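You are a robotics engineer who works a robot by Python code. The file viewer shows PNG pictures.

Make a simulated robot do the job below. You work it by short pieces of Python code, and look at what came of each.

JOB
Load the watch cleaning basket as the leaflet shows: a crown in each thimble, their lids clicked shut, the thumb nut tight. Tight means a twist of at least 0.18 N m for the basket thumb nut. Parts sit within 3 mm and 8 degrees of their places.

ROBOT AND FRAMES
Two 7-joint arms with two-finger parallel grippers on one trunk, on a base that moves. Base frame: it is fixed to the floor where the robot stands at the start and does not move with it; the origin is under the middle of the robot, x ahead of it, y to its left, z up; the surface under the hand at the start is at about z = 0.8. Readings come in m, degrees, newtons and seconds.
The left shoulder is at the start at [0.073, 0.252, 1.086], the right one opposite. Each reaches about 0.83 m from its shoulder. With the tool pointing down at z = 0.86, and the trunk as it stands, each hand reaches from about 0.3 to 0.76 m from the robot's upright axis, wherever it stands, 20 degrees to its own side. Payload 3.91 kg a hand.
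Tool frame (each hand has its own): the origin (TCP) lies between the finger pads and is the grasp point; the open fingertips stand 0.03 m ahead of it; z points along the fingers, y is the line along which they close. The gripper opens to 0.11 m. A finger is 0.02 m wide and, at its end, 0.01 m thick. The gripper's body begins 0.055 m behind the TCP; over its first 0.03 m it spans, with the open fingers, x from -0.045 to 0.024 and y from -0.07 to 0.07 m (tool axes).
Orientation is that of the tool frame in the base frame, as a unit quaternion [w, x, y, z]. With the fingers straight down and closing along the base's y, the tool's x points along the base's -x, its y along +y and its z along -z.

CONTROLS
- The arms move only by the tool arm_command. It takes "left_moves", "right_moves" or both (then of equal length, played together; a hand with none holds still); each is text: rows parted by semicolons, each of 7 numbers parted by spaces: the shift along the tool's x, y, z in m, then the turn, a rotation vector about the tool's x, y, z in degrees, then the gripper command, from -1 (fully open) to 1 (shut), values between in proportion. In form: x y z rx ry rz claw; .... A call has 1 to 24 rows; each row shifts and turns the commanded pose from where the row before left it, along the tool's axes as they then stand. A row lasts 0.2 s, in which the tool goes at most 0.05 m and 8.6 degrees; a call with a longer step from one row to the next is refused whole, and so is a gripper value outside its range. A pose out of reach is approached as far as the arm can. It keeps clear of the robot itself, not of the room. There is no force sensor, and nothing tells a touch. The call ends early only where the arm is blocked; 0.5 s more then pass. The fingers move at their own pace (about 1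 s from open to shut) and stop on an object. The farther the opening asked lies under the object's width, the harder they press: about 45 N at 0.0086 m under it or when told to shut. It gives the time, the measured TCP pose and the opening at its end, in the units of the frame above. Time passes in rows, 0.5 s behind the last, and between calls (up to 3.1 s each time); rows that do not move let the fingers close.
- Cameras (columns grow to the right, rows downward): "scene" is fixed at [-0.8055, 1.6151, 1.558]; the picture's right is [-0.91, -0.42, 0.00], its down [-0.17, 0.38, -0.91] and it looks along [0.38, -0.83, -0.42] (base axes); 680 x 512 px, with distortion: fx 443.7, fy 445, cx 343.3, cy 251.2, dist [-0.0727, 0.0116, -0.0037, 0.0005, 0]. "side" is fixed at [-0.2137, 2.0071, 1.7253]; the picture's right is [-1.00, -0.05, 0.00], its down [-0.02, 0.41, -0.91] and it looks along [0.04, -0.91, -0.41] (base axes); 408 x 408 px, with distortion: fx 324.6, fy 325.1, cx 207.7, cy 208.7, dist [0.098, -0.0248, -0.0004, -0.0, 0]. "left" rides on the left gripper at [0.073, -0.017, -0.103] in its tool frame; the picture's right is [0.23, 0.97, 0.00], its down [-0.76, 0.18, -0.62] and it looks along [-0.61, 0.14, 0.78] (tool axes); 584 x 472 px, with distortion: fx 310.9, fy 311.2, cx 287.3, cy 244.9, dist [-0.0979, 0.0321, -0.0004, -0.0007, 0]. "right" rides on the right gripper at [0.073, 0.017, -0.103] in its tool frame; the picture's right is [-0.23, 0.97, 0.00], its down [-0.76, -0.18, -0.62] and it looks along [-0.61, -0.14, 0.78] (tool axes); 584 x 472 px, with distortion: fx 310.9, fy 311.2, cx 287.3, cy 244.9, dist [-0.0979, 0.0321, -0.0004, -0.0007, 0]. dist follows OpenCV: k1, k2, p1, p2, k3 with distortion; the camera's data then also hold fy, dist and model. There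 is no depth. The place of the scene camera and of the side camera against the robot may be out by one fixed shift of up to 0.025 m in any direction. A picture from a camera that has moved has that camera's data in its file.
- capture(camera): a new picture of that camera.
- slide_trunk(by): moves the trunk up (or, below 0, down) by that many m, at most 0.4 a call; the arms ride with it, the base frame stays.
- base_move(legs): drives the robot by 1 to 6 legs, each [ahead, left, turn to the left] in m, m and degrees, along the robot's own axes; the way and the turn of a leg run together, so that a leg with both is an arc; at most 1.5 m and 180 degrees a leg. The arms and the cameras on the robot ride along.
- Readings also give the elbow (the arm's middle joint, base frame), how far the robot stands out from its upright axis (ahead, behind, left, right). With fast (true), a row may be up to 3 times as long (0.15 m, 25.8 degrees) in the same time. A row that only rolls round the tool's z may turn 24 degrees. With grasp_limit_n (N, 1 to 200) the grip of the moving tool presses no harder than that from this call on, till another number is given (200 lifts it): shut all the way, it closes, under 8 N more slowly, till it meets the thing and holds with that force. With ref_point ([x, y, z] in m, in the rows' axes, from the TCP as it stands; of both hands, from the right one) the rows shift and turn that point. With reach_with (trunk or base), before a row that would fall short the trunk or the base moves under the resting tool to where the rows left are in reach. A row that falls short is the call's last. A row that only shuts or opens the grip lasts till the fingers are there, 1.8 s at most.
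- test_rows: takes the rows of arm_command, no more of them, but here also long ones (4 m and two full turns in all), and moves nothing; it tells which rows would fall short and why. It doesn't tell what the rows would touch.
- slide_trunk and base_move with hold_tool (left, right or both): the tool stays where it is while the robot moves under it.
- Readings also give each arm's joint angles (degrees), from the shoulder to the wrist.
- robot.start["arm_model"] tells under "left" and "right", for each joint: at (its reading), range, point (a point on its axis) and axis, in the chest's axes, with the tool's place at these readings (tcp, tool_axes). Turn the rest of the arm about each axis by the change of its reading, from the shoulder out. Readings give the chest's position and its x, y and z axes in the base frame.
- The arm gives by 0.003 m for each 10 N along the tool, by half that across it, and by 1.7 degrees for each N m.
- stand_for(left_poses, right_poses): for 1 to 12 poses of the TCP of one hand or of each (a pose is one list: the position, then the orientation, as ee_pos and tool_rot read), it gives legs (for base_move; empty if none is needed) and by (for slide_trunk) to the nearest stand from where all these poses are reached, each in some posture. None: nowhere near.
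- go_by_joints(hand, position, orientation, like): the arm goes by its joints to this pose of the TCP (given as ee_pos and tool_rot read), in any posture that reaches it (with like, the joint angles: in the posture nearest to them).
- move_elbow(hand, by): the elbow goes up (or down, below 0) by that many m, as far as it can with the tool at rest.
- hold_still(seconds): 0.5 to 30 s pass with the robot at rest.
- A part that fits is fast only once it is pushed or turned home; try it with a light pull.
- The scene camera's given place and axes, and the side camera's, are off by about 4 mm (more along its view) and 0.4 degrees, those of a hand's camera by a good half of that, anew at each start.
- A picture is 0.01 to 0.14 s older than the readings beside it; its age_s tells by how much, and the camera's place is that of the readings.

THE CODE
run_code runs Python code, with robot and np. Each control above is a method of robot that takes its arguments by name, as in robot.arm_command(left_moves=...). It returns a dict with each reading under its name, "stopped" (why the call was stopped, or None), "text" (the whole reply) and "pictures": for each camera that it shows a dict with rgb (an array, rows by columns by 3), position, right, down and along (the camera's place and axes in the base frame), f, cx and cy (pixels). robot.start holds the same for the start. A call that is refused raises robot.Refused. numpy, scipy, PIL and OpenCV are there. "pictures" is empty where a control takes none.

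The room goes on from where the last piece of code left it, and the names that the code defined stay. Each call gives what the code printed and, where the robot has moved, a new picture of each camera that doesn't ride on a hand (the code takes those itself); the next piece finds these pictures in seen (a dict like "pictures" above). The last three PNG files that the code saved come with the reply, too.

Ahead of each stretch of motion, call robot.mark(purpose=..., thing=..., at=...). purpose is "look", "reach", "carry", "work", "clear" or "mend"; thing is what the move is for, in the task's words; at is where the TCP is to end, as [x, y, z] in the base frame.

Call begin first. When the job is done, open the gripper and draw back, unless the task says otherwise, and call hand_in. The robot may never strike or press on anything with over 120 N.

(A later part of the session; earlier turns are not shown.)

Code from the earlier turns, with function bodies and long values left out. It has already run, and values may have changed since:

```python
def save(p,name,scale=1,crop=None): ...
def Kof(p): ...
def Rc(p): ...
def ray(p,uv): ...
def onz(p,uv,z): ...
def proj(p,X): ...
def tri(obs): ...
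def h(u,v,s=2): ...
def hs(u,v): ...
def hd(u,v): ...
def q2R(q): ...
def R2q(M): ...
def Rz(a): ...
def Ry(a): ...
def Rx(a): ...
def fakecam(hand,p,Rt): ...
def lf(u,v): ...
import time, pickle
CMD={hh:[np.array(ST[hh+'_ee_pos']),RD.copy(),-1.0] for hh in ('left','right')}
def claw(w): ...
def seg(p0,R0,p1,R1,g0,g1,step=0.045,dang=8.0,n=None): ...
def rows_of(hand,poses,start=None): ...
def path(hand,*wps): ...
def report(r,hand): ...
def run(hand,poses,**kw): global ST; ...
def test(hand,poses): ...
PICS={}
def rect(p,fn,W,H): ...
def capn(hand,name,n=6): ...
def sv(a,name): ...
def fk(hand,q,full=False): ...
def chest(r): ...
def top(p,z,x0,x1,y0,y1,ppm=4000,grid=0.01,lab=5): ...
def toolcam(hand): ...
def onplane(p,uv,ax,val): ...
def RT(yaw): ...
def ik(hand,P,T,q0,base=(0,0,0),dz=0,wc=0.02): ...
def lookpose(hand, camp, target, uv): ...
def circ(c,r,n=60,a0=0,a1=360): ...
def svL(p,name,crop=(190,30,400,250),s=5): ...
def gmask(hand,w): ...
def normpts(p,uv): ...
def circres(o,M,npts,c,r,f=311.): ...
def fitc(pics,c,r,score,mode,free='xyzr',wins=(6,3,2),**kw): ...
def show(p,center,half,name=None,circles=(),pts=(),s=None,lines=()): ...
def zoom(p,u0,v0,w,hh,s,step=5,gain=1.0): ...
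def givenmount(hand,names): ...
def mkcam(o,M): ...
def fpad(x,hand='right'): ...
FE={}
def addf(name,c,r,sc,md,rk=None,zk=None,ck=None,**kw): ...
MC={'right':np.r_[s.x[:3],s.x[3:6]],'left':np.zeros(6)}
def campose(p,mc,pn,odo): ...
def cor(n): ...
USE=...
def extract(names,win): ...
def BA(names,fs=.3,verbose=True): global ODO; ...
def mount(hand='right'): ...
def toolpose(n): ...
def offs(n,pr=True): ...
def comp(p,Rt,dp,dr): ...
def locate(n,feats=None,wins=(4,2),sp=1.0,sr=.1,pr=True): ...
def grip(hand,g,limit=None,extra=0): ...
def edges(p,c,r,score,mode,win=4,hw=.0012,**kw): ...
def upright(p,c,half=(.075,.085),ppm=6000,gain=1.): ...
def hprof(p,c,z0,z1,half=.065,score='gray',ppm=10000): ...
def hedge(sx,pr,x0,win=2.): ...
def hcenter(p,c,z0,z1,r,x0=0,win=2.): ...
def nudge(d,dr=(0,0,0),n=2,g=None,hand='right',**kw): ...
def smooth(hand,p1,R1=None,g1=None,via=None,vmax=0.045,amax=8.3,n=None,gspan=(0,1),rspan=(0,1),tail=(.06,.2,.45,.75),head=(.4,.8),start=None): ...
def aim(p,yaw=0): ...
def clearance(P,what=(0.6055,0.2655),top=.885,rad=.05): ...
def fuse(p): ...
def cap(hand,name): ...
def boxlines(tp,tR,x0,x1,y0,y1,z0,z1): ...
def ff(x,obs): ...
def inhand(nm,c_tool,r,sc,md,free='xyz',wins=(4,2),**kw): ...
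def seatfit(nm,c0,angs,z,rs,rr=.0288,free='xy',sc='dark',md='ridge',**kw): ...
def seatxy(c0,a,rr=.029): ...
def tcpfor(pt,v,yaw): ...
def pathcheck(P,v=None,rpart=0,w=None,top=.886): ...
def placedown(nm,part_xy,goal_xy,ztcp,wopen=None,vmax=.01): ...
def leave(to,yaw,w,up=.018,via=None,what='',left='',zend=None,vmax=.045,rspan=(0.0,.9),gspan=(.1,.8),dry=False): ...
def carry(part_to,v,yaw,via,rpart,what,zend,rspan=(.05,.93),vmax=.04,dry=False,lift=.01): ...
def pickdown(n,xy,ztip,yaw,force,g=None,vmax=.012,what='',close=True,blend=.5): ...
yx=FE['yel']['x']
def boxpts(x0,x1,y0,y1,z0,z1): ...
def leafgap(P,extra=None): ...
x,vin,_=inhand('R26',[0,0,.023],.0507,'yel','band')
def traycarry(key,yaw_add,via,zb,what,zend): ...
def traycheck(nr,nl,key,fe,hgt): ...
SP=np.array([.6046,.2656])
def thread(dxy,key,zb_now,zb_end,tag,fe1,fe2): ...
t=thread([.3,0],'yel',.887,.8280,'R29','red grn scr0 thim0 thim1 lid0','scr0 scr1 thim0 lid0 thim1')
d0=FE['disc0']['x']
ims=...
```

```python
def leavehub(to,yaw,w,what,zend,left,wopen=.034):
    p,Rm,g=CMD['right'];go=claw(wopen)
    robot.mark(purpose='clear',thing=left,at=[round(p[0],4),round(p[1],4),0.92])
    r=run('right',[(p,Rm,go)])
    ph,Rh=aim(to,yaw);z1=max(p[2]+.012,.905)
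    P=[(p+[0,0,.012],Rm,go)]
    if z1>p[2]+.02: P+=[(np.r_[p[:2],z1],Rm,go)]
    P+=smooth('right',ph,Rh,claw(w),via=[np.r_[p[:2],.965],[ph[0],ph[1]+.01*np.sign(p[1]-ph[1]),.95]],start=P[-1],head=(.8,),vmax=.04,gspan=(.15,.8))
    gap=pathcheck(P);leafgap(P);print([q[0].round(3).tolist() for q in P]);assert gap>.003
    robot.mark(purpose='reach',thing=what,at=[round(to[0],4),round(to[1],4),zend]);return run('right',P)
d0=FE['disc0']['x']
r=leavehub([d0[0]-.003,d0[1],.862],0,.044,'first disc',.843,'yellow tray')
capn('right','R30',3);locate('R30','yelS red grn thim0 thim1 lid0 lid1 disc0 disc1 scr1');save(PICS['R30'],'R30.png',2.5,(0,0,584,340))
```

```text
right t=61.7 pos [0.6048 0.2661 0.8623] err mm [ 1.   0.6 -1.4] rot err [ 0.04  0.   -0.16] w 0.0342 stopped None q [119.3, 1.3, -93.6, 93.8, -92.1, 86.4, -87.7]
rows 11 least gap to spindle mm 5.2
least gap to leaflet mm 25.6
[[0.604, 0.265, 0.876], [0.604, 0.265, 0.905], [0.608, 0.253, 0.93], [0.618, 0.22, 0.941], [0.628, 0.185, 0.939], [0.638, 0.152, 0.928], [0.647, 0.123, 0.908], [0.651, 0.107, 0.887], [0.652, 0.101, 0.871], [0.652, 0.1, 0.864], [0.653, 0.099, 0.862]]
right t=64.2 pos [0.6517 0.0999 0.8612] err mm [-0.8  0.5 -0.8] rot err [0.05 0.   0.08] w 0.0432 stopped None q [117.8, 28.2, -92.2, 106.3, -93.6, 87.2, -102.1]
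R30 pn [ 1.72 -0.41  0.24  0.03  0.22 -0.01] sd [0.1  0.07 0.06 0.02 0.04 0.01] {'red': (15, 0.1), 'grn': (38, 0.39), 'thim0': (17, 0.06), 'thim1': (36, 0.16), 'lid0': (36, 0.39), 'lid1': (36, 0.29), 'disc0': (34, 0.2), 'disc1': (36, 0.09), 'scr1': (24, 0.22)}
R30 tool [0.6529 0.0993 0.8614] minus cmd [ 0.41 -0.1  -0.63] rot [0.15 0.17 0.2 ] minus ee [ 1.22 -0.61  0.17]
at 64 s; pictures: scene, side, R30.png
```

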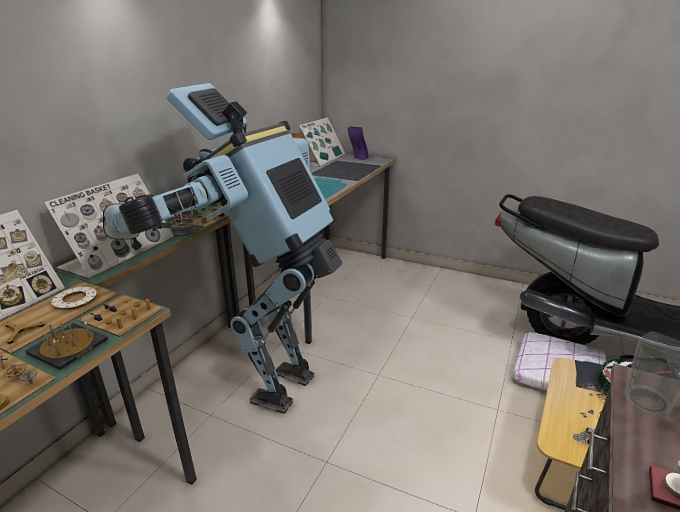

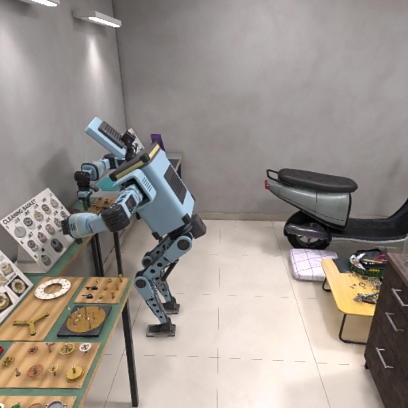

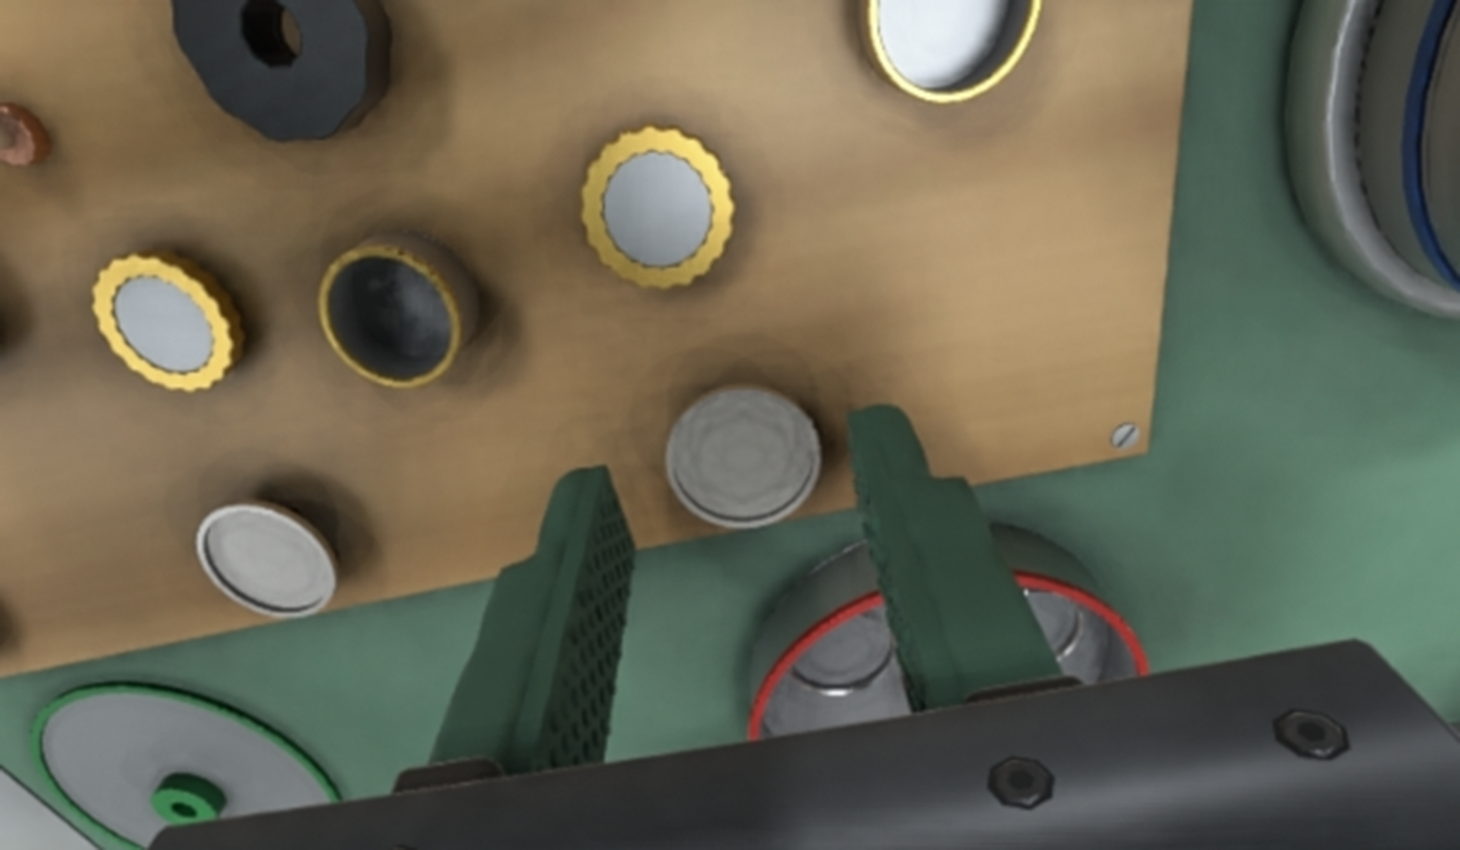

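```python
t0=time.time()
for n in('R6','R7','R8','R9'): USE[n]=[k for k in USE[n] if not k.startswith('bh')]
USE['R11']+=['disc1','disc0'];USE['R15']+=['disc0','disc1','scr1','grnhub'];USE['R19']+=['disc1','disc2','grnhub'];USE['R20']+=['disc1','disc2'];USE['R13']+=['disc0','yel','red'];USE['R29']+=['disc0','yelS'];USE['R30']=[k for k in USE['R30'] if k!='yelS']+['grnhub']
USE['R25']=['yel','red','scr1','redhub'];USE['R11']=[k for k in USE['R11'] if k!='yelhub'];USE['R17']=[k for k in USE['R17'] if k!='yelhub']
NM=['R0b','R1','R2','R3','R7','R10','R11','R13','R15','R17','R19','R21','R25','R28','R29','R30']
extract(NM,2);BA(NM,.3,lambda k:k[0]!='pn' or True);print(time.time()-t0)
for n in NM: offs(n)
```

```text
('mc', 'right') [-0.6  -1.97  1.48  0.21 -0.06  0.14] +- [0.21 0.11 0.36 0.03 0.04 0.05]
('mc', 'left') [ 0. -0.  0. -0. -0. -0.] +- [2.   2.   2.   0.25 0.25 0.25]
odo [-0.12  0.22  0.03] +- [0.82 0.83 0.08]
pad [9.65 0.94] +- [0.07 0.12]
('pn', 'R0b') [-0.01  0.02  0.34  0.04 -0.06  0.01] +- [0.58 0.58 0.42 0.05 0.05 0.07]
('xy', 'blue') [743.29  15.73] +- [0.33 0.25]
('z', 'blue') [814.98] +- [0.43]
('r', 'rim') [50.7] +- [0.05]
('xy', 'yel') [733.44 260.89] +- [0.31 0.22]
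('z', 'yel') [812.13] +- [0.43]
('xy', 'grn') [ 743.76 -109.93] +- [0.4  0.36]
('z', 'grn') [800.53] +- [0.45]
('r', 'grn') [49.15] +- [0.07]
('xy', 'scr0') [549.35 184.54] +- [0.25 0.2 ]
('z', 'scr') [804.81] +- [0.42]
('r', 'scr') [3.04] +- [0.01]
('xy', 'scr2') [ 549.55 -153.39] +- [0.4 0.4]
('xy', 'scr3') [ 674.23 -153.21] +- [0.4  0.38]
('xy', 'ring0') [656.28 157.7 ] +- [0.26 0.18]
('z', 'ring') [813.54] +- [0.42]
('r', 'ring') [14.29] +- [0.02]
('xy', 'ring2') [656.41 -70.34] +- [0.34 0.3 ]
('xy', 'thim0') [586.74 147.73] +- [0.25 0.19]
('z', 'thim') [819.03] +- [0.42]
('r', 'thim') [12.24] +- [0.01]
('xy', 'thim2') [587.31 -56.96] +- [0.32 0.29]
('xy', 'lid2') [ 604.91 -123.8 ] +- [0.36 0.35]
('z', 'lid') [811.93] +- [0.42]
('r', 'lid') [9.64] +- [0.01]
('pn', 'R1') [-0.02  1.05  0.19 -0.02 -0.    0.01] +- [0.35 0.34 0.31 0.04 0.05 0.03]
('xy', 'red') [741.26 137.23] +- [0.3 0.2]
('z', 'red') [823.81] +- [0.42]
('xy', 'base') [506.26  31.6 ] +- [ 5.17 12.22]
('z', 'base') [1213.23] +- [20.93]
('r', 'base') [1.53] +- [2.78]
('xy', 'scr1') [674.16 184.65] +- [0.27 0.18]
('xy', 'ring1') [656.36  43.59] +- [0.28 0.22]
('xy', 'thim1') [611.39  43.53] +- [0.27 0.22]
('xy', 'lid0') [606.52  95.81] +- [0.26 0.2 ]
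('xy', 'lid1') [602.36  -5.21] +- [0.29 0.25]
('pn', 'R2') [-0.77  0.04  0.37  0.08  0.   -0.03] +- [0.26 0.25 0.18 0.04 0.05 0.03]
('z', 'redhub') [824.58] +- [0.42]
('r', 'bore') [4.25] +- [0.02]
('z', 'grnhub') [807.47] +- [0.45]
('pn', 'R3') [ 0.5  -0.11 -0.48  0.11 -0.08 -0.04] +- [0.25 0.25 0.21 0.04 0.06 0.04]
('pn', 'R7') [ 0.03 -0.65 -0.41 -0.08 -0.09  0.03] +- [0.26 0.23 0.24 0.04 0.05 0.03]
('pn', 'R10') [ 0.53  0.4  -0.13 -0.04  0.02  0.01] +- [0.22 0.22 0.19 0.04 0.05 0.03]
('xy', 'blueS') [605.1  265.33] +- [0.26 0.2 ]
('z', 'blueS') [827.17] +- [0.42]
('pn', 'R11') [ 0.11  0.51 -0.49 -0.1  -0.05 -0.01] +- [0.18 0.17 0.17 0.03 0.04 0.02]
('xy', 'disc1') [656.39 -13.44] +- [0.31 0.25]
('z', 'disc') [816.56] +- [0.42]
('r', 'disc') [16.08] +- [0.02]
('xy', 'disc0') [656.33 100.6 ] +- [0.27 0.19]
('pn', 'R13') [ 0.07  0.32 -0.47 -0.02  0.02 -0.03] +- [0.22 0.22 0.19 0.04 0.04 0.03]
('pn', 'R15') [-0.25 -0.21 -0.42  0.03  0.05 -0.03] +- [0.21 0.21 0.17 0.03 0.05 0.03]
('pn', 'R17') [-0.57 -0.02 -0.57  0.01  0.04 -0.08] +- [0.22 0.29 0.19 0.06 0.04 0.03]
('pn', 'R19') [ 0.17 -0.46  0.24  0.04  0.11 -0.01] +- [0.28 0.3  0.19 0.05 0.06 0.03]
('xy', 'disc2') [ 656.45 -127.27] +- [0.37 0.36]
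('pn', 'R21') [-1.31 -1.19  0.37  0.01  0.03  0.2 ] +- [0.26 0.32 0.25 0.07 0.05 0.04]
('pn', 'R25') [ 0.22  0.23  0.15 -0.07 -0.08 -0.07] +- [0.27 0.26 0.21 0.05 0.06 0.04]
('pn', 'R28') [-0.04  0.1  -0.07 -0.02 -0.08  0.02] +- [0.27 0.23 0.24 0.04 0.05 0.03]
('pn', 'R29') [-0.04  0.24  1.33  0.01  0.03  0.01] +- [0.25 0.23 0.25 0.05 0.05 0.04]
('xy', 'yelS') [605.02 266.12] +- [0.27 0.22]
('z', 'yelS') [840.48] +- [0.45]
('pn', 'R30') [ 1.43 -0.26  0.07  0.03  0.07 -0.02] +- [0.19 0.18 0.18 0.03 0.04 0.02]
{'R0b:scr0': (24, 0.18), 'R0b:scr2': (24, 0.17), 'R0b:scr3': (15, 0.22), 'R0b:ring0': (34, 0.29), 'R0b:ring2': (36, 0.2), 'R0b:lid2': (36, 0.42), 'R1:scr1': (24, 0.28), 'R1:scr2': (24, 0.15), 'R1:scr3': (24, 0.3), 'R1:thim0': (36, 0.2), 'R1:thim1': (32, 0.19), 'R1:thim2': (36, 0.19), 'R1:lid0': (36, 0.24), 'R1:lid1': (36, 0.2), 'R1:lid2': (36, 0.25), 'R2:grn': (72, 0.15), 'R2:redhub': (24, 0.16), 'R3:blue': (47, 0.17), 'R3:red': (28, 0.27), 'R3:grn': (57, 0.22), 'R11:red': (14, 0.24), 'R11:grn': (13, 0.25), 'R11:disc1': (36, 0.16), 'R13:scr0': (24, 0.15), 'R13:disc0': (36, 0.16), 'R15:red': (27, 0.24), 'R15:thim2': (28, 0.15), 'R15:lid0': (36, 0.18), 'R15:lid1': (36, 0.19), 'R17:blueS': (38, 0.32), 'R17:red': (32, 0.27), 'R19:grn': (16, 0.43), 'R19:thim1': (16, 0.17), 'R19:lid1': (25, 0.18), 'R21:blueS': (41, 0.17), 'R25:red': (72, 0.16), 'R25:scr1': (24, 0.16), 'R30:grn': (38, 0.45)}
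70.23513627052307
R0b tool [ 0.3945 -0.1785  1.1245] minus cmd [ 0.22 -0.16 -0.29] rot [ 0.12 -0.03 -0.1 ] minus ee [ 0.12  0.14 -0.19]
R1 tool [0.5748 0.0106 1.1247] minus cmd [0.41 0.73 0.16] rot [ 0.07 -0.04 -0.08] minus ee [0.41 0.73 0.16]
R2 tool [0.7358 0.0169 0.8903] minus cmd [ 0.83 -1.09  0.27] rot [ 0.38 -0.11 -0.05] minus ee [-0.37 -0.09 -0.23]
R3 tool [0.7437 0.0173 0.8357] minus cmd [ 1.46  0.74 -0.26] rot [ 0.05 -0.05 -0.14] minus ee [ 0.63 -0.66 -0.42]
R7 tool [0.6059 0.2637 0.9221] minus cmd [0.69 1.03 0.06] rot [ 0.05 -0.22 -0.22] minus ee [ 0.41 -0.92 -0.04]
R10 tool [0.6052 0.2653 0.8478] minus cmd [0.07 0.5  0.65] rot [ 0.11 -0.1  -0.17] minus ee [0.84 0.95 0.45]
R11 tool [0.6514 0.1579 0.8617] minus cmd [ 0.28  0.95 -0.26] rot [-0.05  0.03 -0.35] minus ee [-0.31 -0.18 -0.66]
R13 tool [0.6302 0.2653 0.8682] minus cmd [ 0.89  0.87 -0.15] rot [-0.09  0.17  0.17] minus ee [ 0.22  0.03 -0.99]
R15 tool [0.6609 0.043  0.8596] minus cmd [ 0.92  0.3  -0.4 ] rot [ 0.17  0.34 -0.25] minus ee [-0.51 -0.36 -0.7 ]
R17 tool [0.5925 0.2426 0.8674] minus cmd [ 0.44 -0.04 -1.55] rot [ 0.17 -0.01 -0.04] minus ee [-0.41 -0.25 -0.9 ]
R19 tool [ 0.659  -0.0714  0.8589] minus cmd [-0.77  0.05 -1.09] rot [ 0.15 -0.06  0.09] minus ee [ 0.02 -0.63  0.21]
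R21 tool [0.5914 0.2841 0.8689] minus cmd [-0.   -1.32  0.31] rot [-0.11  0.18  0.21] minus ee [-1.56 -1.62  0.69]
R25 tool [0.7322 0.2578 0.8712] minus cmd [-0.29 -0.2  -0.75] rot [0.02 0.22 0.13] minus ee [ 0.64 -0.45  0.15]
R28 tool [0.6046 0.2656 0.922 ] minus cmd [ 0.93 -0.28 -0.64] rot [-0.03 -0.12 -0.26] minus ee [ 0.66 -0.15  0.22]
R29 tool [0.6046 0.266  0.8636] minus cmd [ 0.78  0.51 -0.08] rot [ 0.1  -0.04 -0.2 ] minus ee [-0.23 -0.03  1.28]
R30 tool [0.6529 0.0994 0.8614] minus cmd [ 0.38  0.03 -0.61] rot [0.15 0.02 0.19] minus ee [ 1.19 -0.47  0.19]
at 64 s; pictures: none, as the robot has not moved
```

```python
MC['left']=np.array([1.75,-.25,-.55,-.14,.01,-.15]);FE['base']['x']=np.array([.6050,.2659,.8111,.0549]);ODO=np.array([-.43,-.05,.04])
o=fitc([cor('R13'),cor('R29')],[.605,.2657,.8845],.0029,'gray','in',free='xyzr',n=24,wins=(3,2),a0=90,a1=270,usemask=False);print('spindle top',o[0],o[2])
SP=np.array([.6050,.2657]);yS=FE['yelS']['x'];d0=FE['disc0']['x'];BIAS=np.array([.0005,.0007,-.0005])
r=pickdown('R30',[d0[0]-.003,d0[1]],0.8132,0,10,g=claw(.040),what='first disc',close=False)
capn('right','R31',3);locate('R31','red thim0 thim1 lid0 lid1 disc0 disc1 scr1');x,vin,_=inhand('R31',[-.003,0,.0258],.0161,'B','out',n=48)
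```

```text
spindle top [0.6068 0.2652 0.8817 0.0031] 0.14237585630007266
right t=65.3 pos [0.6535 0.1    0.8429] err mm [ 0.6 -0.2 -0.1] rot err [ 0.21  0.01 -0.1 ] w 0.0405 stopped None q [116.8, 27.9, -94.3, 105.7, -95.1, 85.0, -101.8]
R31 pn [ 0.02 -0.5  -0.58 -0.03  0.1   0.04] sd [0.1  0.08 0.07 0.03 0.05 0.01] {'thim0': (16, 0.11), 'thim1': (36, 0.11), 'lid0': (36, 0.16), 'lid1': (36, 0.13), 'disc0': (30, 0.09), 'disc1': (36, 0.07), 'scr1': (24, 0.08)}
R31 tool [0.6534 0.0999 0.8422] minus cmd [ 0.49 -0.34 -0.77] rot [ 0.17  0.02 -0.  ] minus ee [-0.12 -0.1  -0.71]
R31 part [0.6554 0.1009 0.8177 0.0161] pts 40 rms 0.26 in tool mm [-2.01  0.98 24.45]
at 65 s; pictures: scene, side
```

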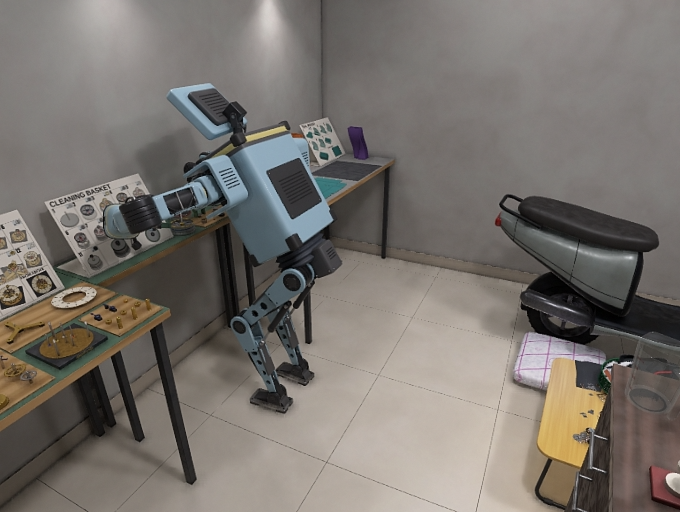

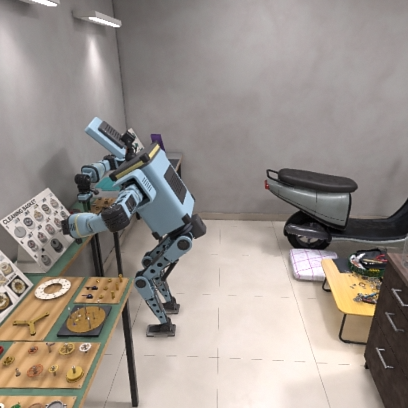

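```python
r=grip('right',1.0,10)
capn('right','R32',3);capn('left','L32',3);locate('R32','thim0 thim1 lid0 lid1 disc1 scr1');zpick=toolpose('R32')[0][2]
x,vin,E=inhand('R32',[-.003,0,.0256],.0161,'B','out',free='xy',n=48,wins=(3,2))
a=show(cor('R32'),(295,195),60,s=8,circles=[x],pts=E);b=show(cor('R31'),(295,195),60,s=8);sv(np.hstack([b,a]),'a.png')
sv(upright(cor('L32'),np.r_[d0[:2],.825],(.04,.03),15000,1.5)[0],'b.png')
```

```text
right t=66.5 pos [0.6535 0.1    0.843 ] err mm [ 0.6 -0.2  0. ] rot err [ 0.21  0.01 -0.1 ] w 0.0308 stopped None q [116.8, 27.9, -94.3, 105.7, -95.1, 85.0, -101.8]
R32 pn [ 0.04 -0.51 -0.59 -0.04  0.11  0.04] sd [0.1  0.08 0.07 0.03 0.05 0.01] {'thim0': (16, 0.07), 'thim1': (36, 0.12), 'lid0': (36, 0.18), 'lid1': (36, 0.15), 'disc1': (36, 0.07), 'scr1': (24, 0.06)}
R32 tool [0.6534 0.0998 0.8423] minus cmd [ 0.51 -0.39 -0.67] rot [ 0.17  0.01 -0.01] minus ee [-0.1  -0.15 -0.71]
R32 part [0.6561 0.0997 0.8167 0.0161] pts 26 rms 0.34 in tool mm [-2.73 -0.14 25.6 ]
at 67 s; pictures: scene, side, a.png, b.png
```

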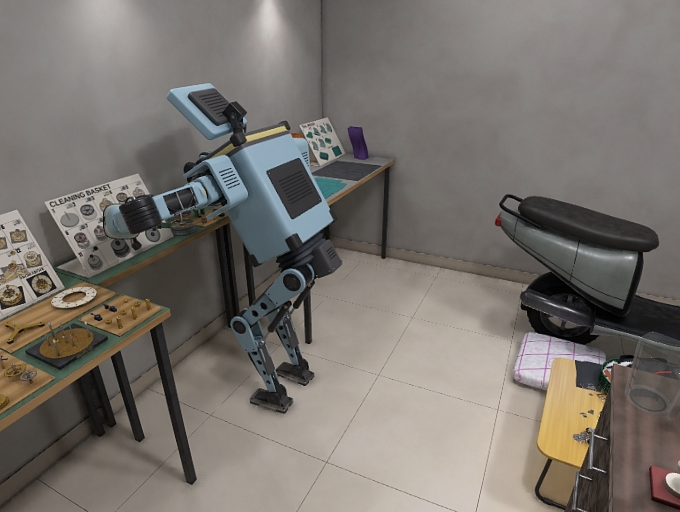

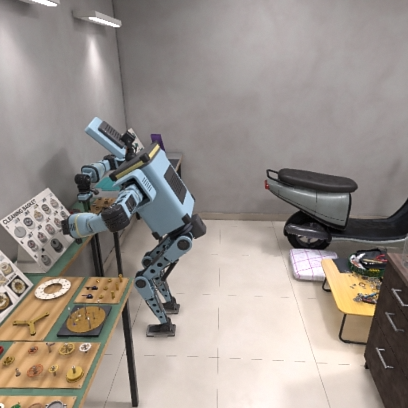

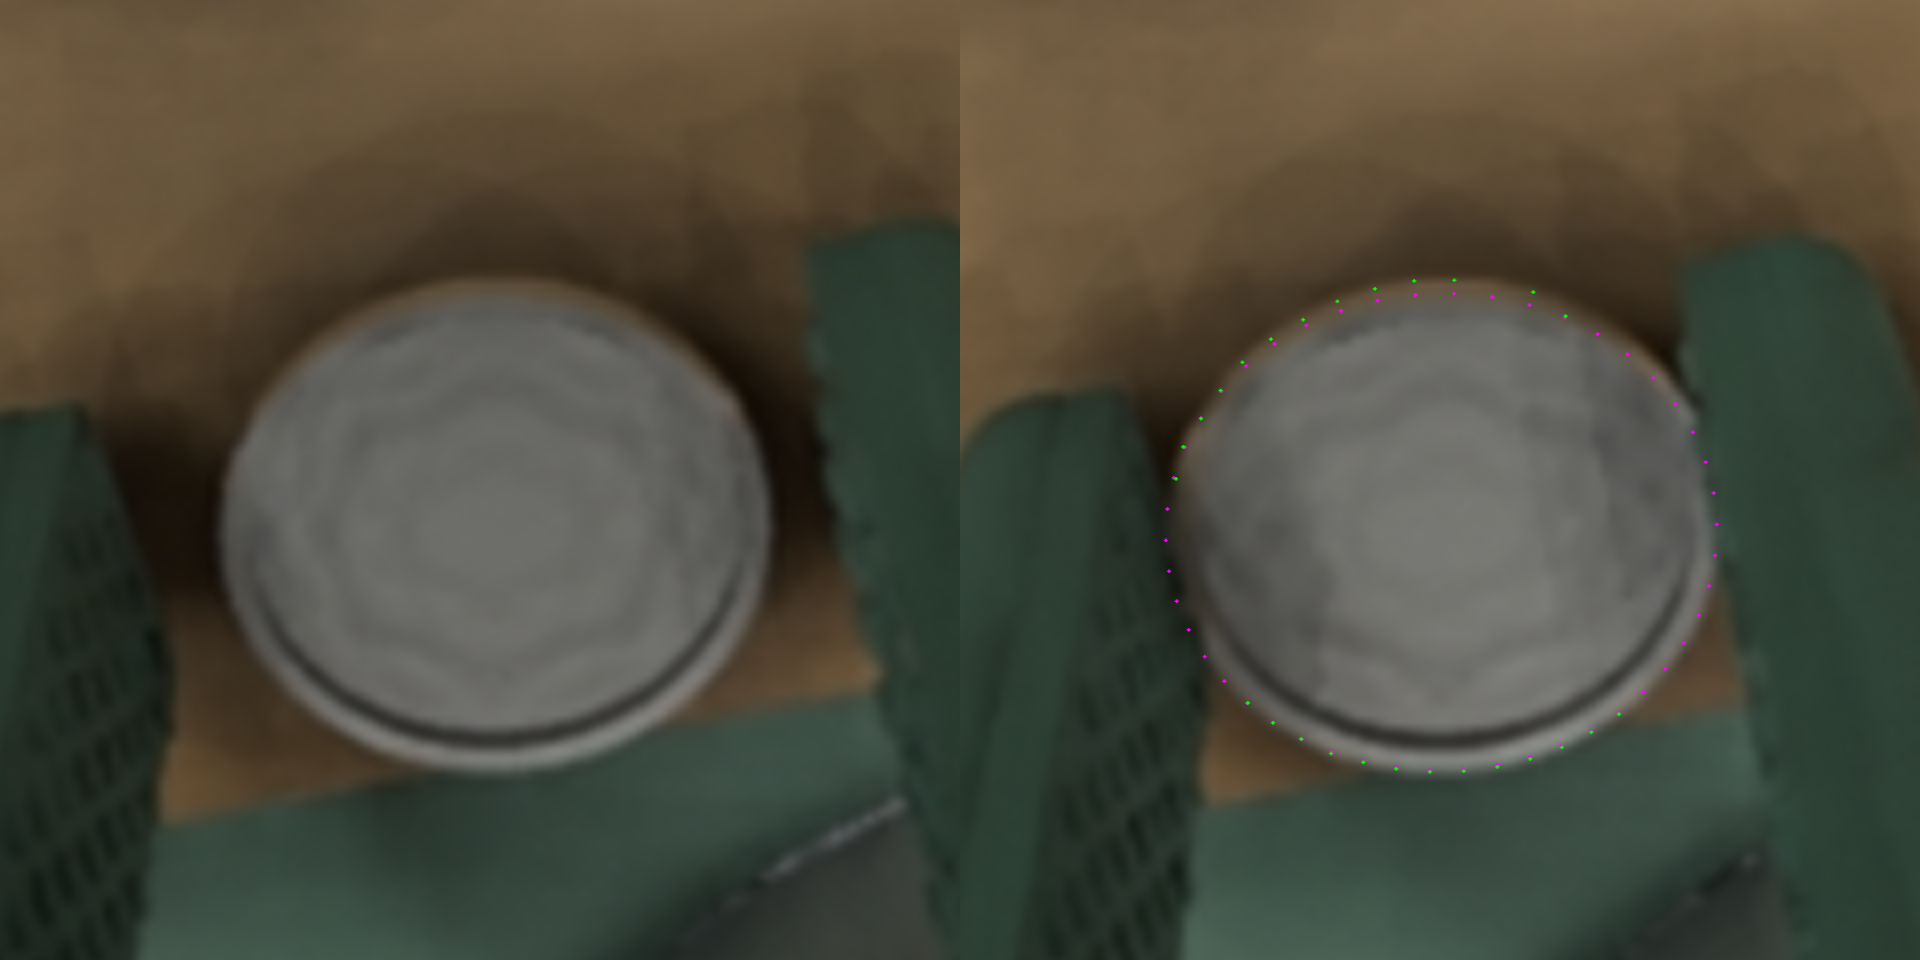

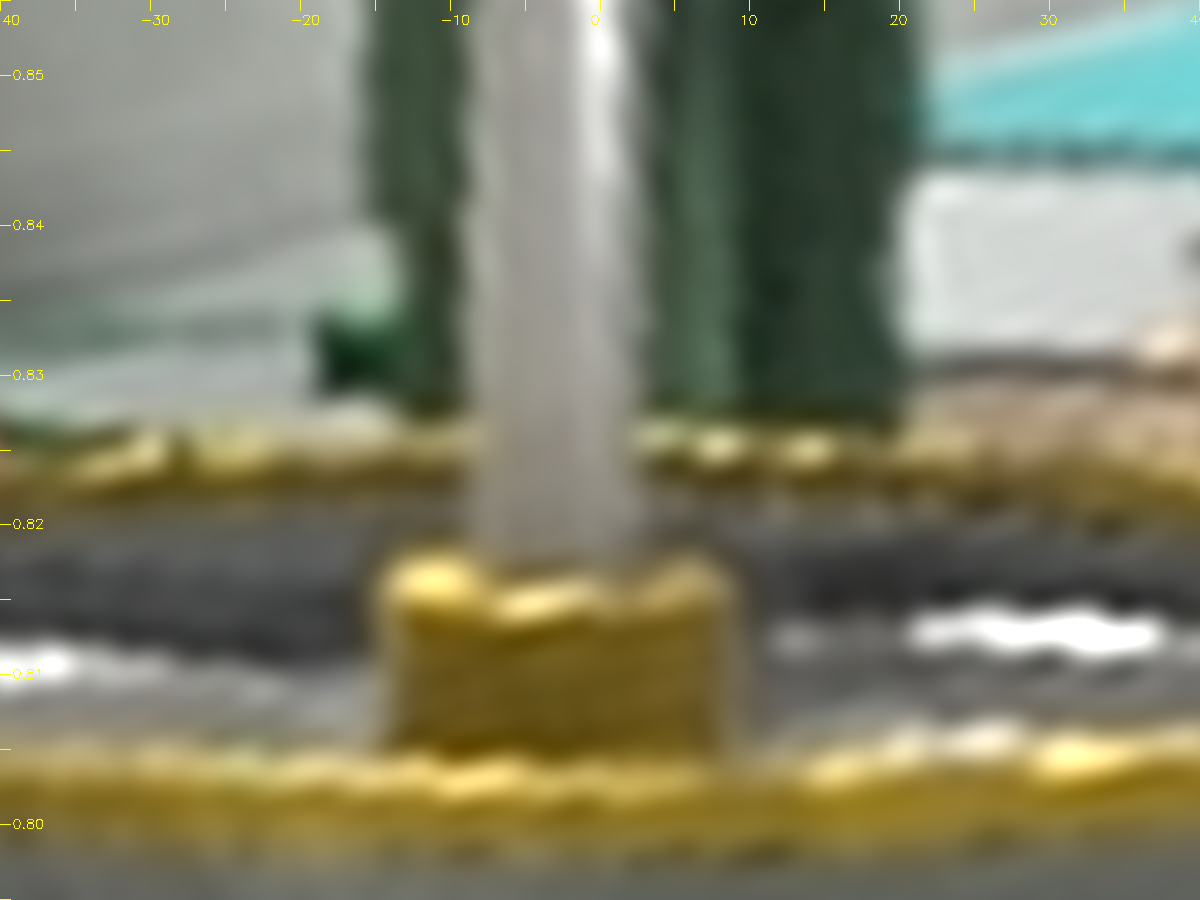

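```python
vin=np.array([-.0029,0,.0257]);p0=CMD['right'][0]
r=carry(np.r_[seatxy(yS,.2),.853],vin,0,[p0+[0,0,.055],[.652,.262,.90]],.016,'first disc',.861,vmax=.035)
def disccheck(nm,fe,goal,yaw):
    capn('right',nm,3);locate(nm,fe);tp,tR=toolpose(nm)
    x,v,E=inhand(nm,vin,.0161,'gray','out',free='xy',n=24,a0=yaw-60,a1=yaw+60,wins=(3,2))
    xm=tp+tR@vin;print('off seat (grip model)',((xm[:2]-goal)*1000).round(2),'(seen)',((x[:2]-goal)*1000).round(2))
    show(cor(nm),(290,170),130,'a.png',circles=[np.r_[xm,.0161],np.r_[goal,.8315,.0175]],s=4);return xm
goal=seatxy(yS,.2);xm=disccheck('R33','yelS scr0 scr1 thim0 lid0 red',goal,0)
ys=seatfit('R33',yS,(120,240),.8312,.0175,free='xyr')
```

```text
rows 10 least gap to spindle mm 8.5
[[0.653, 0.1, 0.853], [0.653, 0.108, 0.869], [0.652, 0.136, 0.883], [0.651, 0.166, 0.889], [0.649, 0.196, 0.892], [0.645, 0.227, 0.891], [0.64, 0.249, 0.888], [0.636, 0.262, 0.884], [0.632, 0.265, 0.88], [0.631, 0.266, 0.879]]
every row is in reach
right t=68.8 pos [0.6318 0.2667 0.8785] err mm [ 1.2  1.2 -0.7] rot err [ 0.16 -0.11 -0.26] w 0.0308 stopped None q [119.1, 0.9, -91.0, 88.1, -91.7, 89.0, -92.7]
R33 pn [ 0.27 -0.07  0.17  0.12  0.04 -0.02] sd [0.13 0.1  0.11 0.03 0.04 0.02] {'yelS': (46, 0.19), 'scr0': (24, 0.18), 'scr1': (24, 0.11), 'thim0': (36, 0.08), 'lid0': (36, 0.07), 'red': (19, 0.15)}
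R33 tool [0.6321 0.2662 0.8784] minus cmd [ 1.51  0.65 -0.78] rot [ 0.09 -0.07 -0.19] minus ee [ 0.33 -0.54 -0.08]
R33 part [0.635  0.2662 0.8527 0.0161] pts 18 rms 0.15 in tool mm [-2.82 -0.01 25.7 ]
off seat (grip model) [ 1.04 -0.04] (seen) [ 0.96 -0.05]
R33 seat 120 [0.5904 0.2912 0.8312 0.0171] r 29.0 ang 120.3 70 0.16
R33 seat 240 [0.5902 0.2414 0.8312 0.0174] r 28.8 ang 239.1 61 0.51
at 69 s; pictures: scene, side, a.png
```

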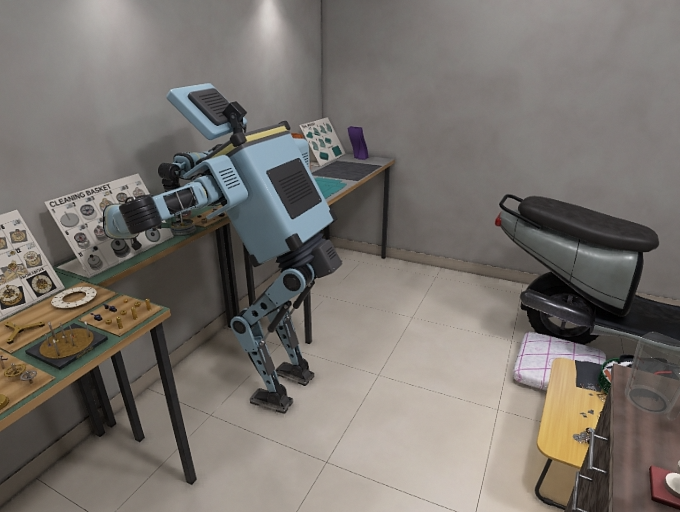

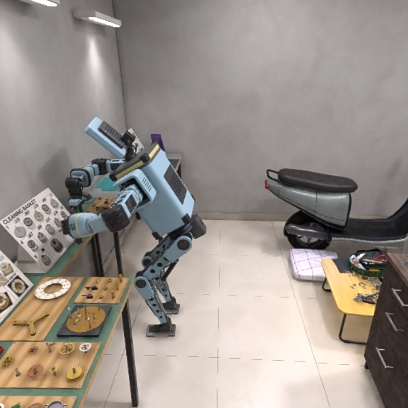

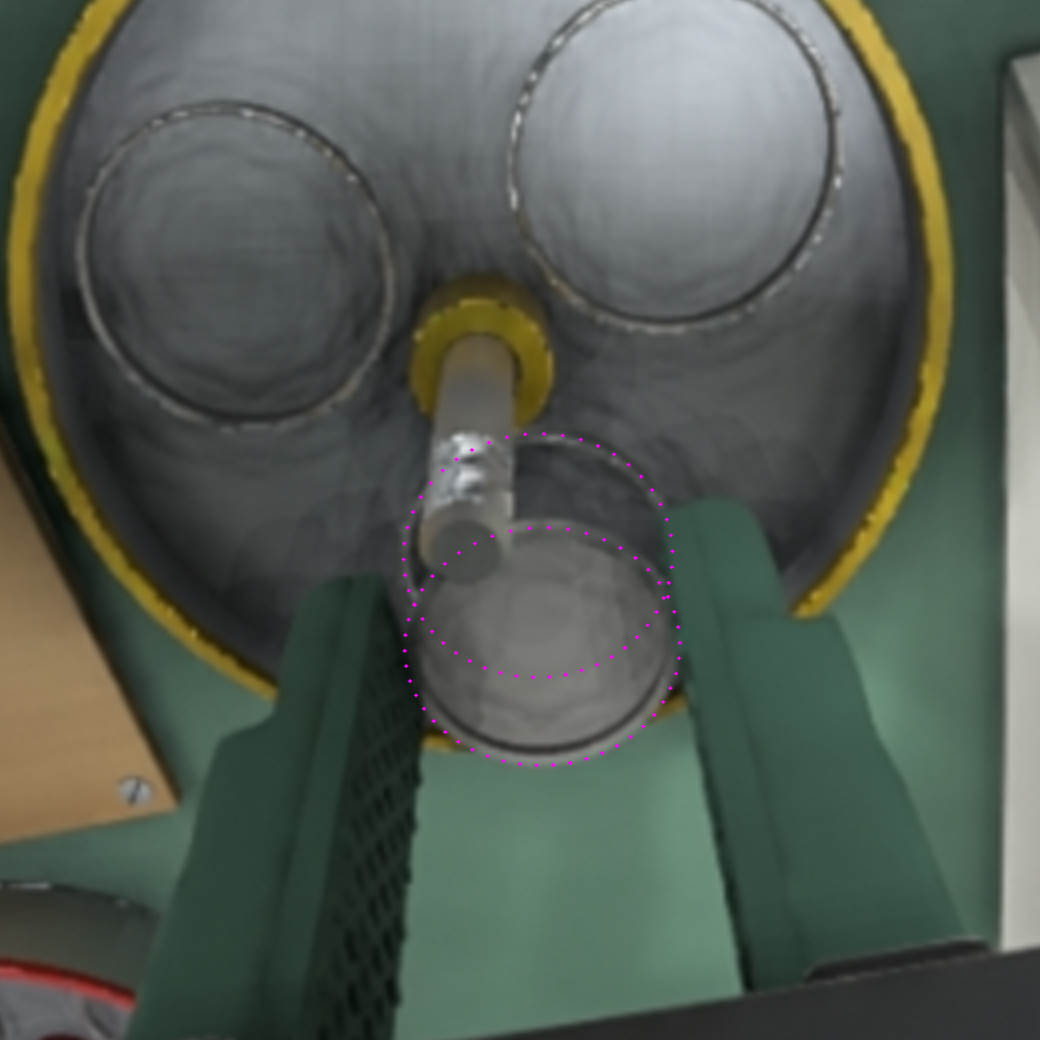

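```python
ys=seatfit('R33',yS,(120,240),.8318,.0177,free='xyr',sc='gray');seatfit('R29',yS,(120,240),.8318,.0177,free='xyr',sc='gray')
o=fitc([cor('R33')],yS[:3],.0507,'yel','band',free='xy',wins=(3,2));print('tray',o[0],yS)
YA=0.0;goal=seatxy(o[0],YA);yS=FE['yelS']['x']=o[0];print(goal)
r=placedown('R33',xm[:2],goal,0.8628)
xm=disccheck('R34','yelS scr0 scr1 thim0 lid0 red',goal,0)
```

```text
R33 seat 120 [0.5915 0.2912 0.8318 0.0171] r 28.5 ang 118.3 58 0.63
R33 seat 240 [0.5909 0.2406 0.8318 0.0176] r 29.1 ang 241.1 60 0.24
R29 seat 120 [0.5911 0.2912 0.8318 0.0176] r 28.7 ang 118.9 54 0.15
R29 seat 240 [0.5913 0.2407 0.8318 0.0177] r 28.9 ang 241.5 54 0.26
tray [0.6051 0.2661 0.8405 0.0507] [0.605  0.2661 0.8405 0.0507]
[0.6341 0.2661]
right t=69.6 pos [0.6305 0.2654 0.8626] err mm [ 0.9 -0.  -1. ] rot err [ 0.16  0.   -0.26] w 0.0308 stopped None q [118.4, 0.9, -92.8, 88.2, -92.3, 87.1, -92.5]
R34 pn [ 0.08  0.23  1.02  0.02 -0.    0.02] sd [0.1  0.09 0.1  0.03 0.03 0.02] {'yelS': (52, 0.15), 'scr0': (24, 0.12), 'scr1': (24, 0.06), 'thim0': (36, 0.08), 'lid0': (20, 0.06), 'red': (7, 0.06)}
R34 tool [0.6304 0.2659 0.8634] minus cmd [ 0.73  0.46 -0.14] rot [ 0.11 -0.07 -0.17] minus ee [-0.13  0.46  0.84]
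R34 part [0.6333 0.2658 0.8377 0.0161] pts 18 rms 0.07 in tool mm [-2.89 -0.12 25.7 ]
off seat (grip model) [-0.78 -0.18] (seen) [-0.8 -0.3]
at 70 s; pictures: scene, side, a.png
```

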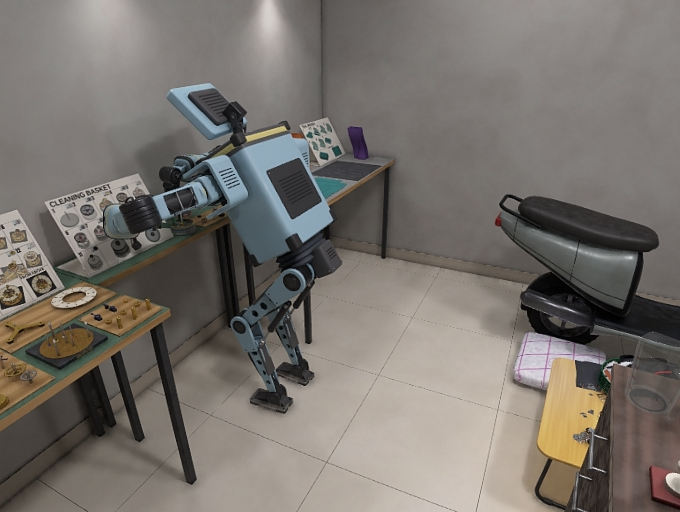

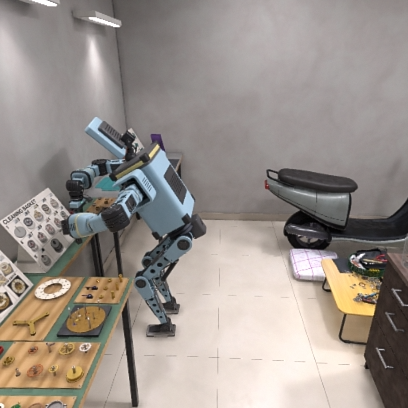

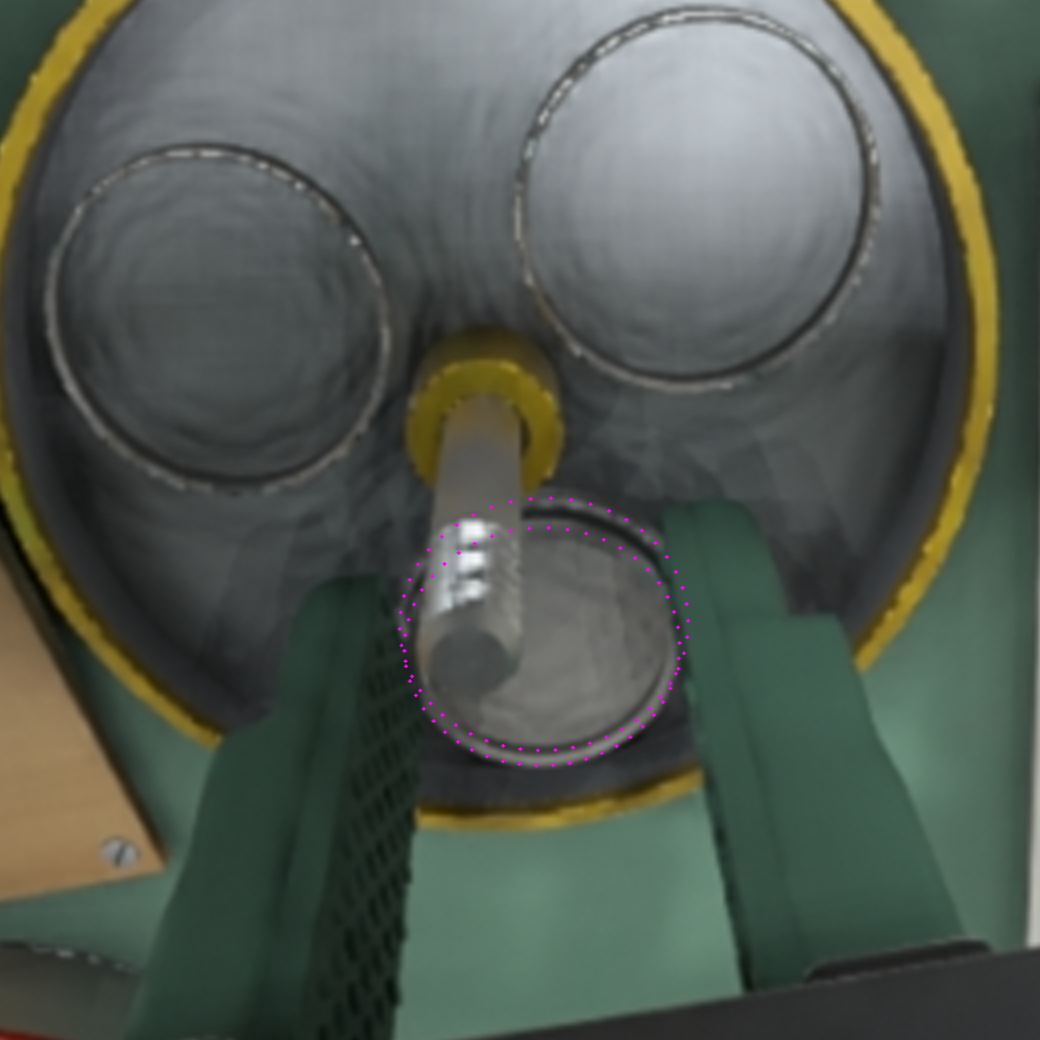

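```python
def finish(dxy,dz,wopen,settle=1):
    p,Rm,g=CMD['right'];p1=p+np.r_[dxy,0]/1000;p2=p1+[0,0,dz/1000]
    return run('right',[(p1,Rm,g),(p2,Rm,g)]+[(p2,Rm,g)]*settle+[(p2,Rm,claw(wopen))])
r=finish([.8,.2],-.8,.037)
def discrest(nm,fe,goal,yaw):
    capn('right',nm,3);locate(nm,fe);c=cor(nm)
    o=fitc([c],np.r_[goal,.833],.0161,'gray','out',free='xy',n=24,a0=yaw-70,a1=yaw+70,wins=(3,2));print('disc (top taken at 0.833)',o[0],o[2],'off seat',((o[0][:2]-goal)*1000).round(2))
    show(c,np.r_[goal,.833],60,'a.png',s=8)
discrest('R35','yelS scr0 scr1 thim0 lid0 red',goal,0)
```

```text
right t=70.7 pos [0.6303 0.2658 0.8626] err mm [-0.1  0.2 -0.2] rot err [ 0.16  0.   -0.26] w 0.0368 stopped None q [118.3, 0.8, -92.9, 88.0, -92.4, 87.0, -92.7]
R35 pn [ 0.22 -0.07  0.14  0.    0.04  0.01] sd [0.1  0.09 0.09 0.03 0.03 0.02] {'yelS': (51, 0.16), 'scr0': (24, 0.13), 'scr1': (16, 0.07), 'thim0': (36, 0.09), 'lid0': (18, 0.06), 'red': (7, 0.07)}
R35 tool [0.6311 0.2662 0.8621] minus cmd [ 0.67  0.56 -0.64] rot [ 0.09 -0.03 -0.17] minus ee [ 0.81  0.36 -0.45]
disc (top taken at 0.833) [0.6337 0.266  0.833  0.0161] 0.24749223762585323 off seat [-0.34 -0.05]
at 71 s; pictures: scene, side, a.png
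```

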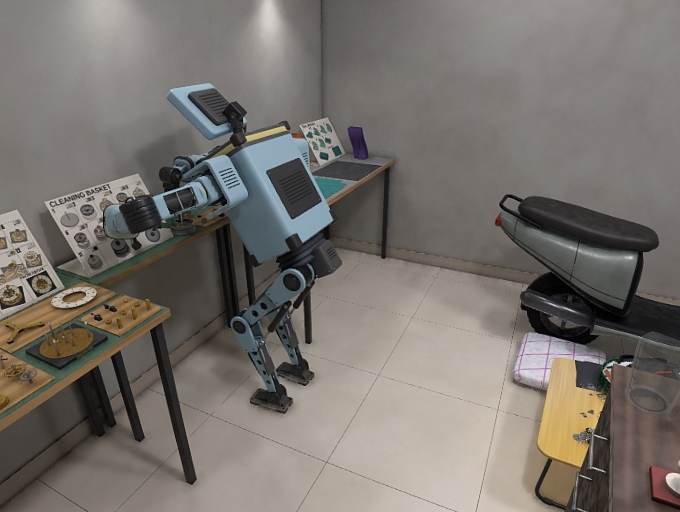

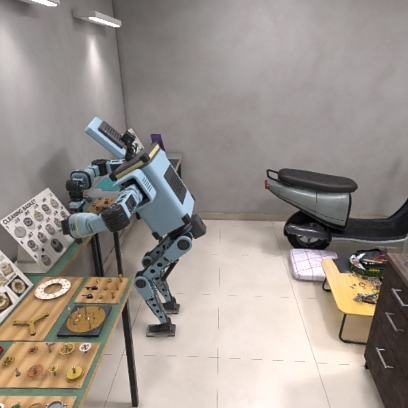

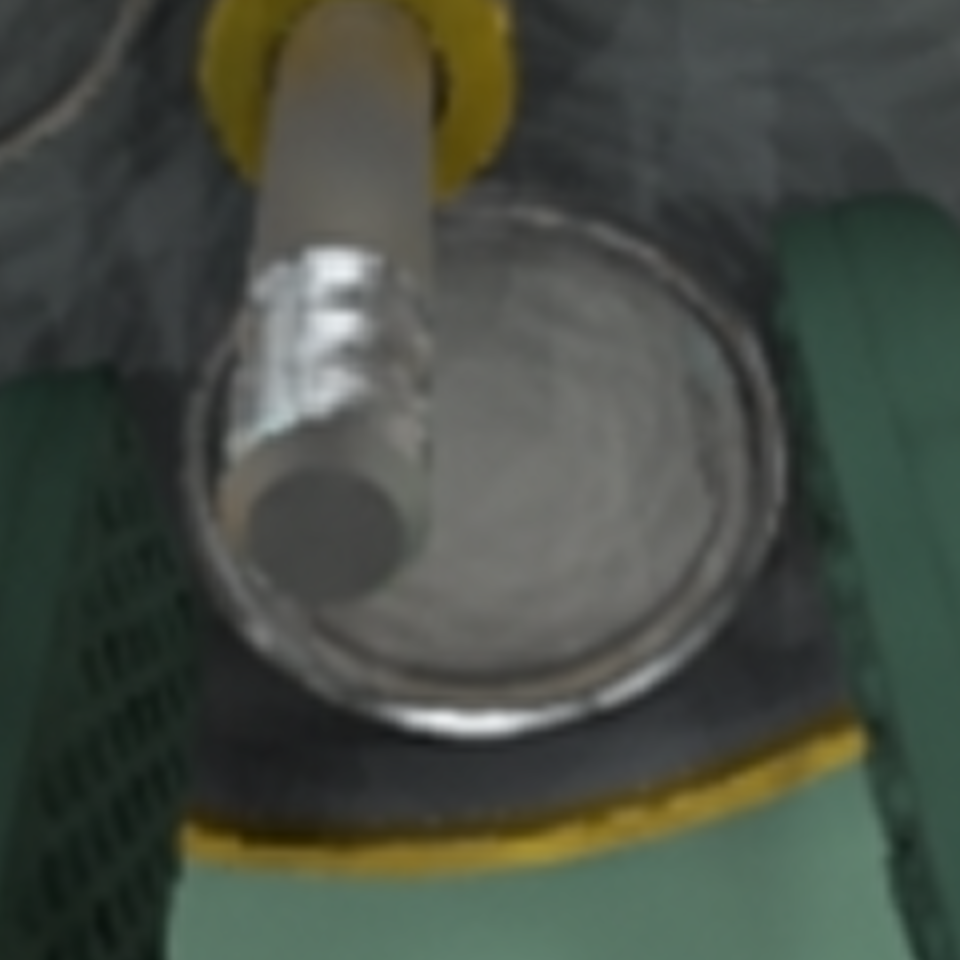

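```python
d1=FE['disc1']['x']
r=leave([d1[0]+.003,d1[1],.858],0,.042,via=[[.642,.262,.90],[.66,0.0,.895]],what='second disc',zend=.843)
capn('right','R36',3);locate('R36','red grn thim1 thim2 lid1 lid2 disc1 disc2 grnhub');save(PICS['R36'],'R36.png',2.5,(0,0,584,340))
```

```text
rows 12 least gap to spindle mm 15.4
[[0.63, 0.266, 0.869], [0.63, 0.266, 0.881], [0.637, 0.244, 0.888], [0.642, 0.203, 0.891], [0.646, 0.162, 0.892], [0.65, 0.121, 0.89], [0.653, 0.08, 0.887], [0.656, 0.04, 0.881], [0.658, 0.01, 0.874], [0.659, -0.007, 0.866], [0.659, -0.013, 0.861], [0.659, -0.014, 0.858]]
right t=73.4 pos [ 0.6604 -0.0133  0.8575] err mm [ 1.5  0.8 -1. ] rot err [ 0.28  0.   -0.15] w 0.0415 stopped None q [116.4, 45.7, -91.9, 111.3, -94.4, 86.3, -114.3]
R36 pn [-0.55 -0.68 -0.16  0.21 -0.06  0.02] sd [0.1  0.06 0.06 0.02 0.04 0.01] {'red': (11, 0.12), 'grn': (19, 0.17), 'thim1': (36, 0.18), 'thim2': (36, 0.11), 'lid1': (36, 0.18), 'lid2': (36, 0.11), 'disc1': (34, 0.13), 'disc2': (36, 0.15)}
R36 tool [ 0.6594 -0.0134  0.8573] minus cmd [ 0.47  0.76 -1.17] rot [ 0.52 -0.05 -0.11] minus ee [-1.04 -0.09 -0.17]
at 73 s; pictures: scene, side, R36.png
```

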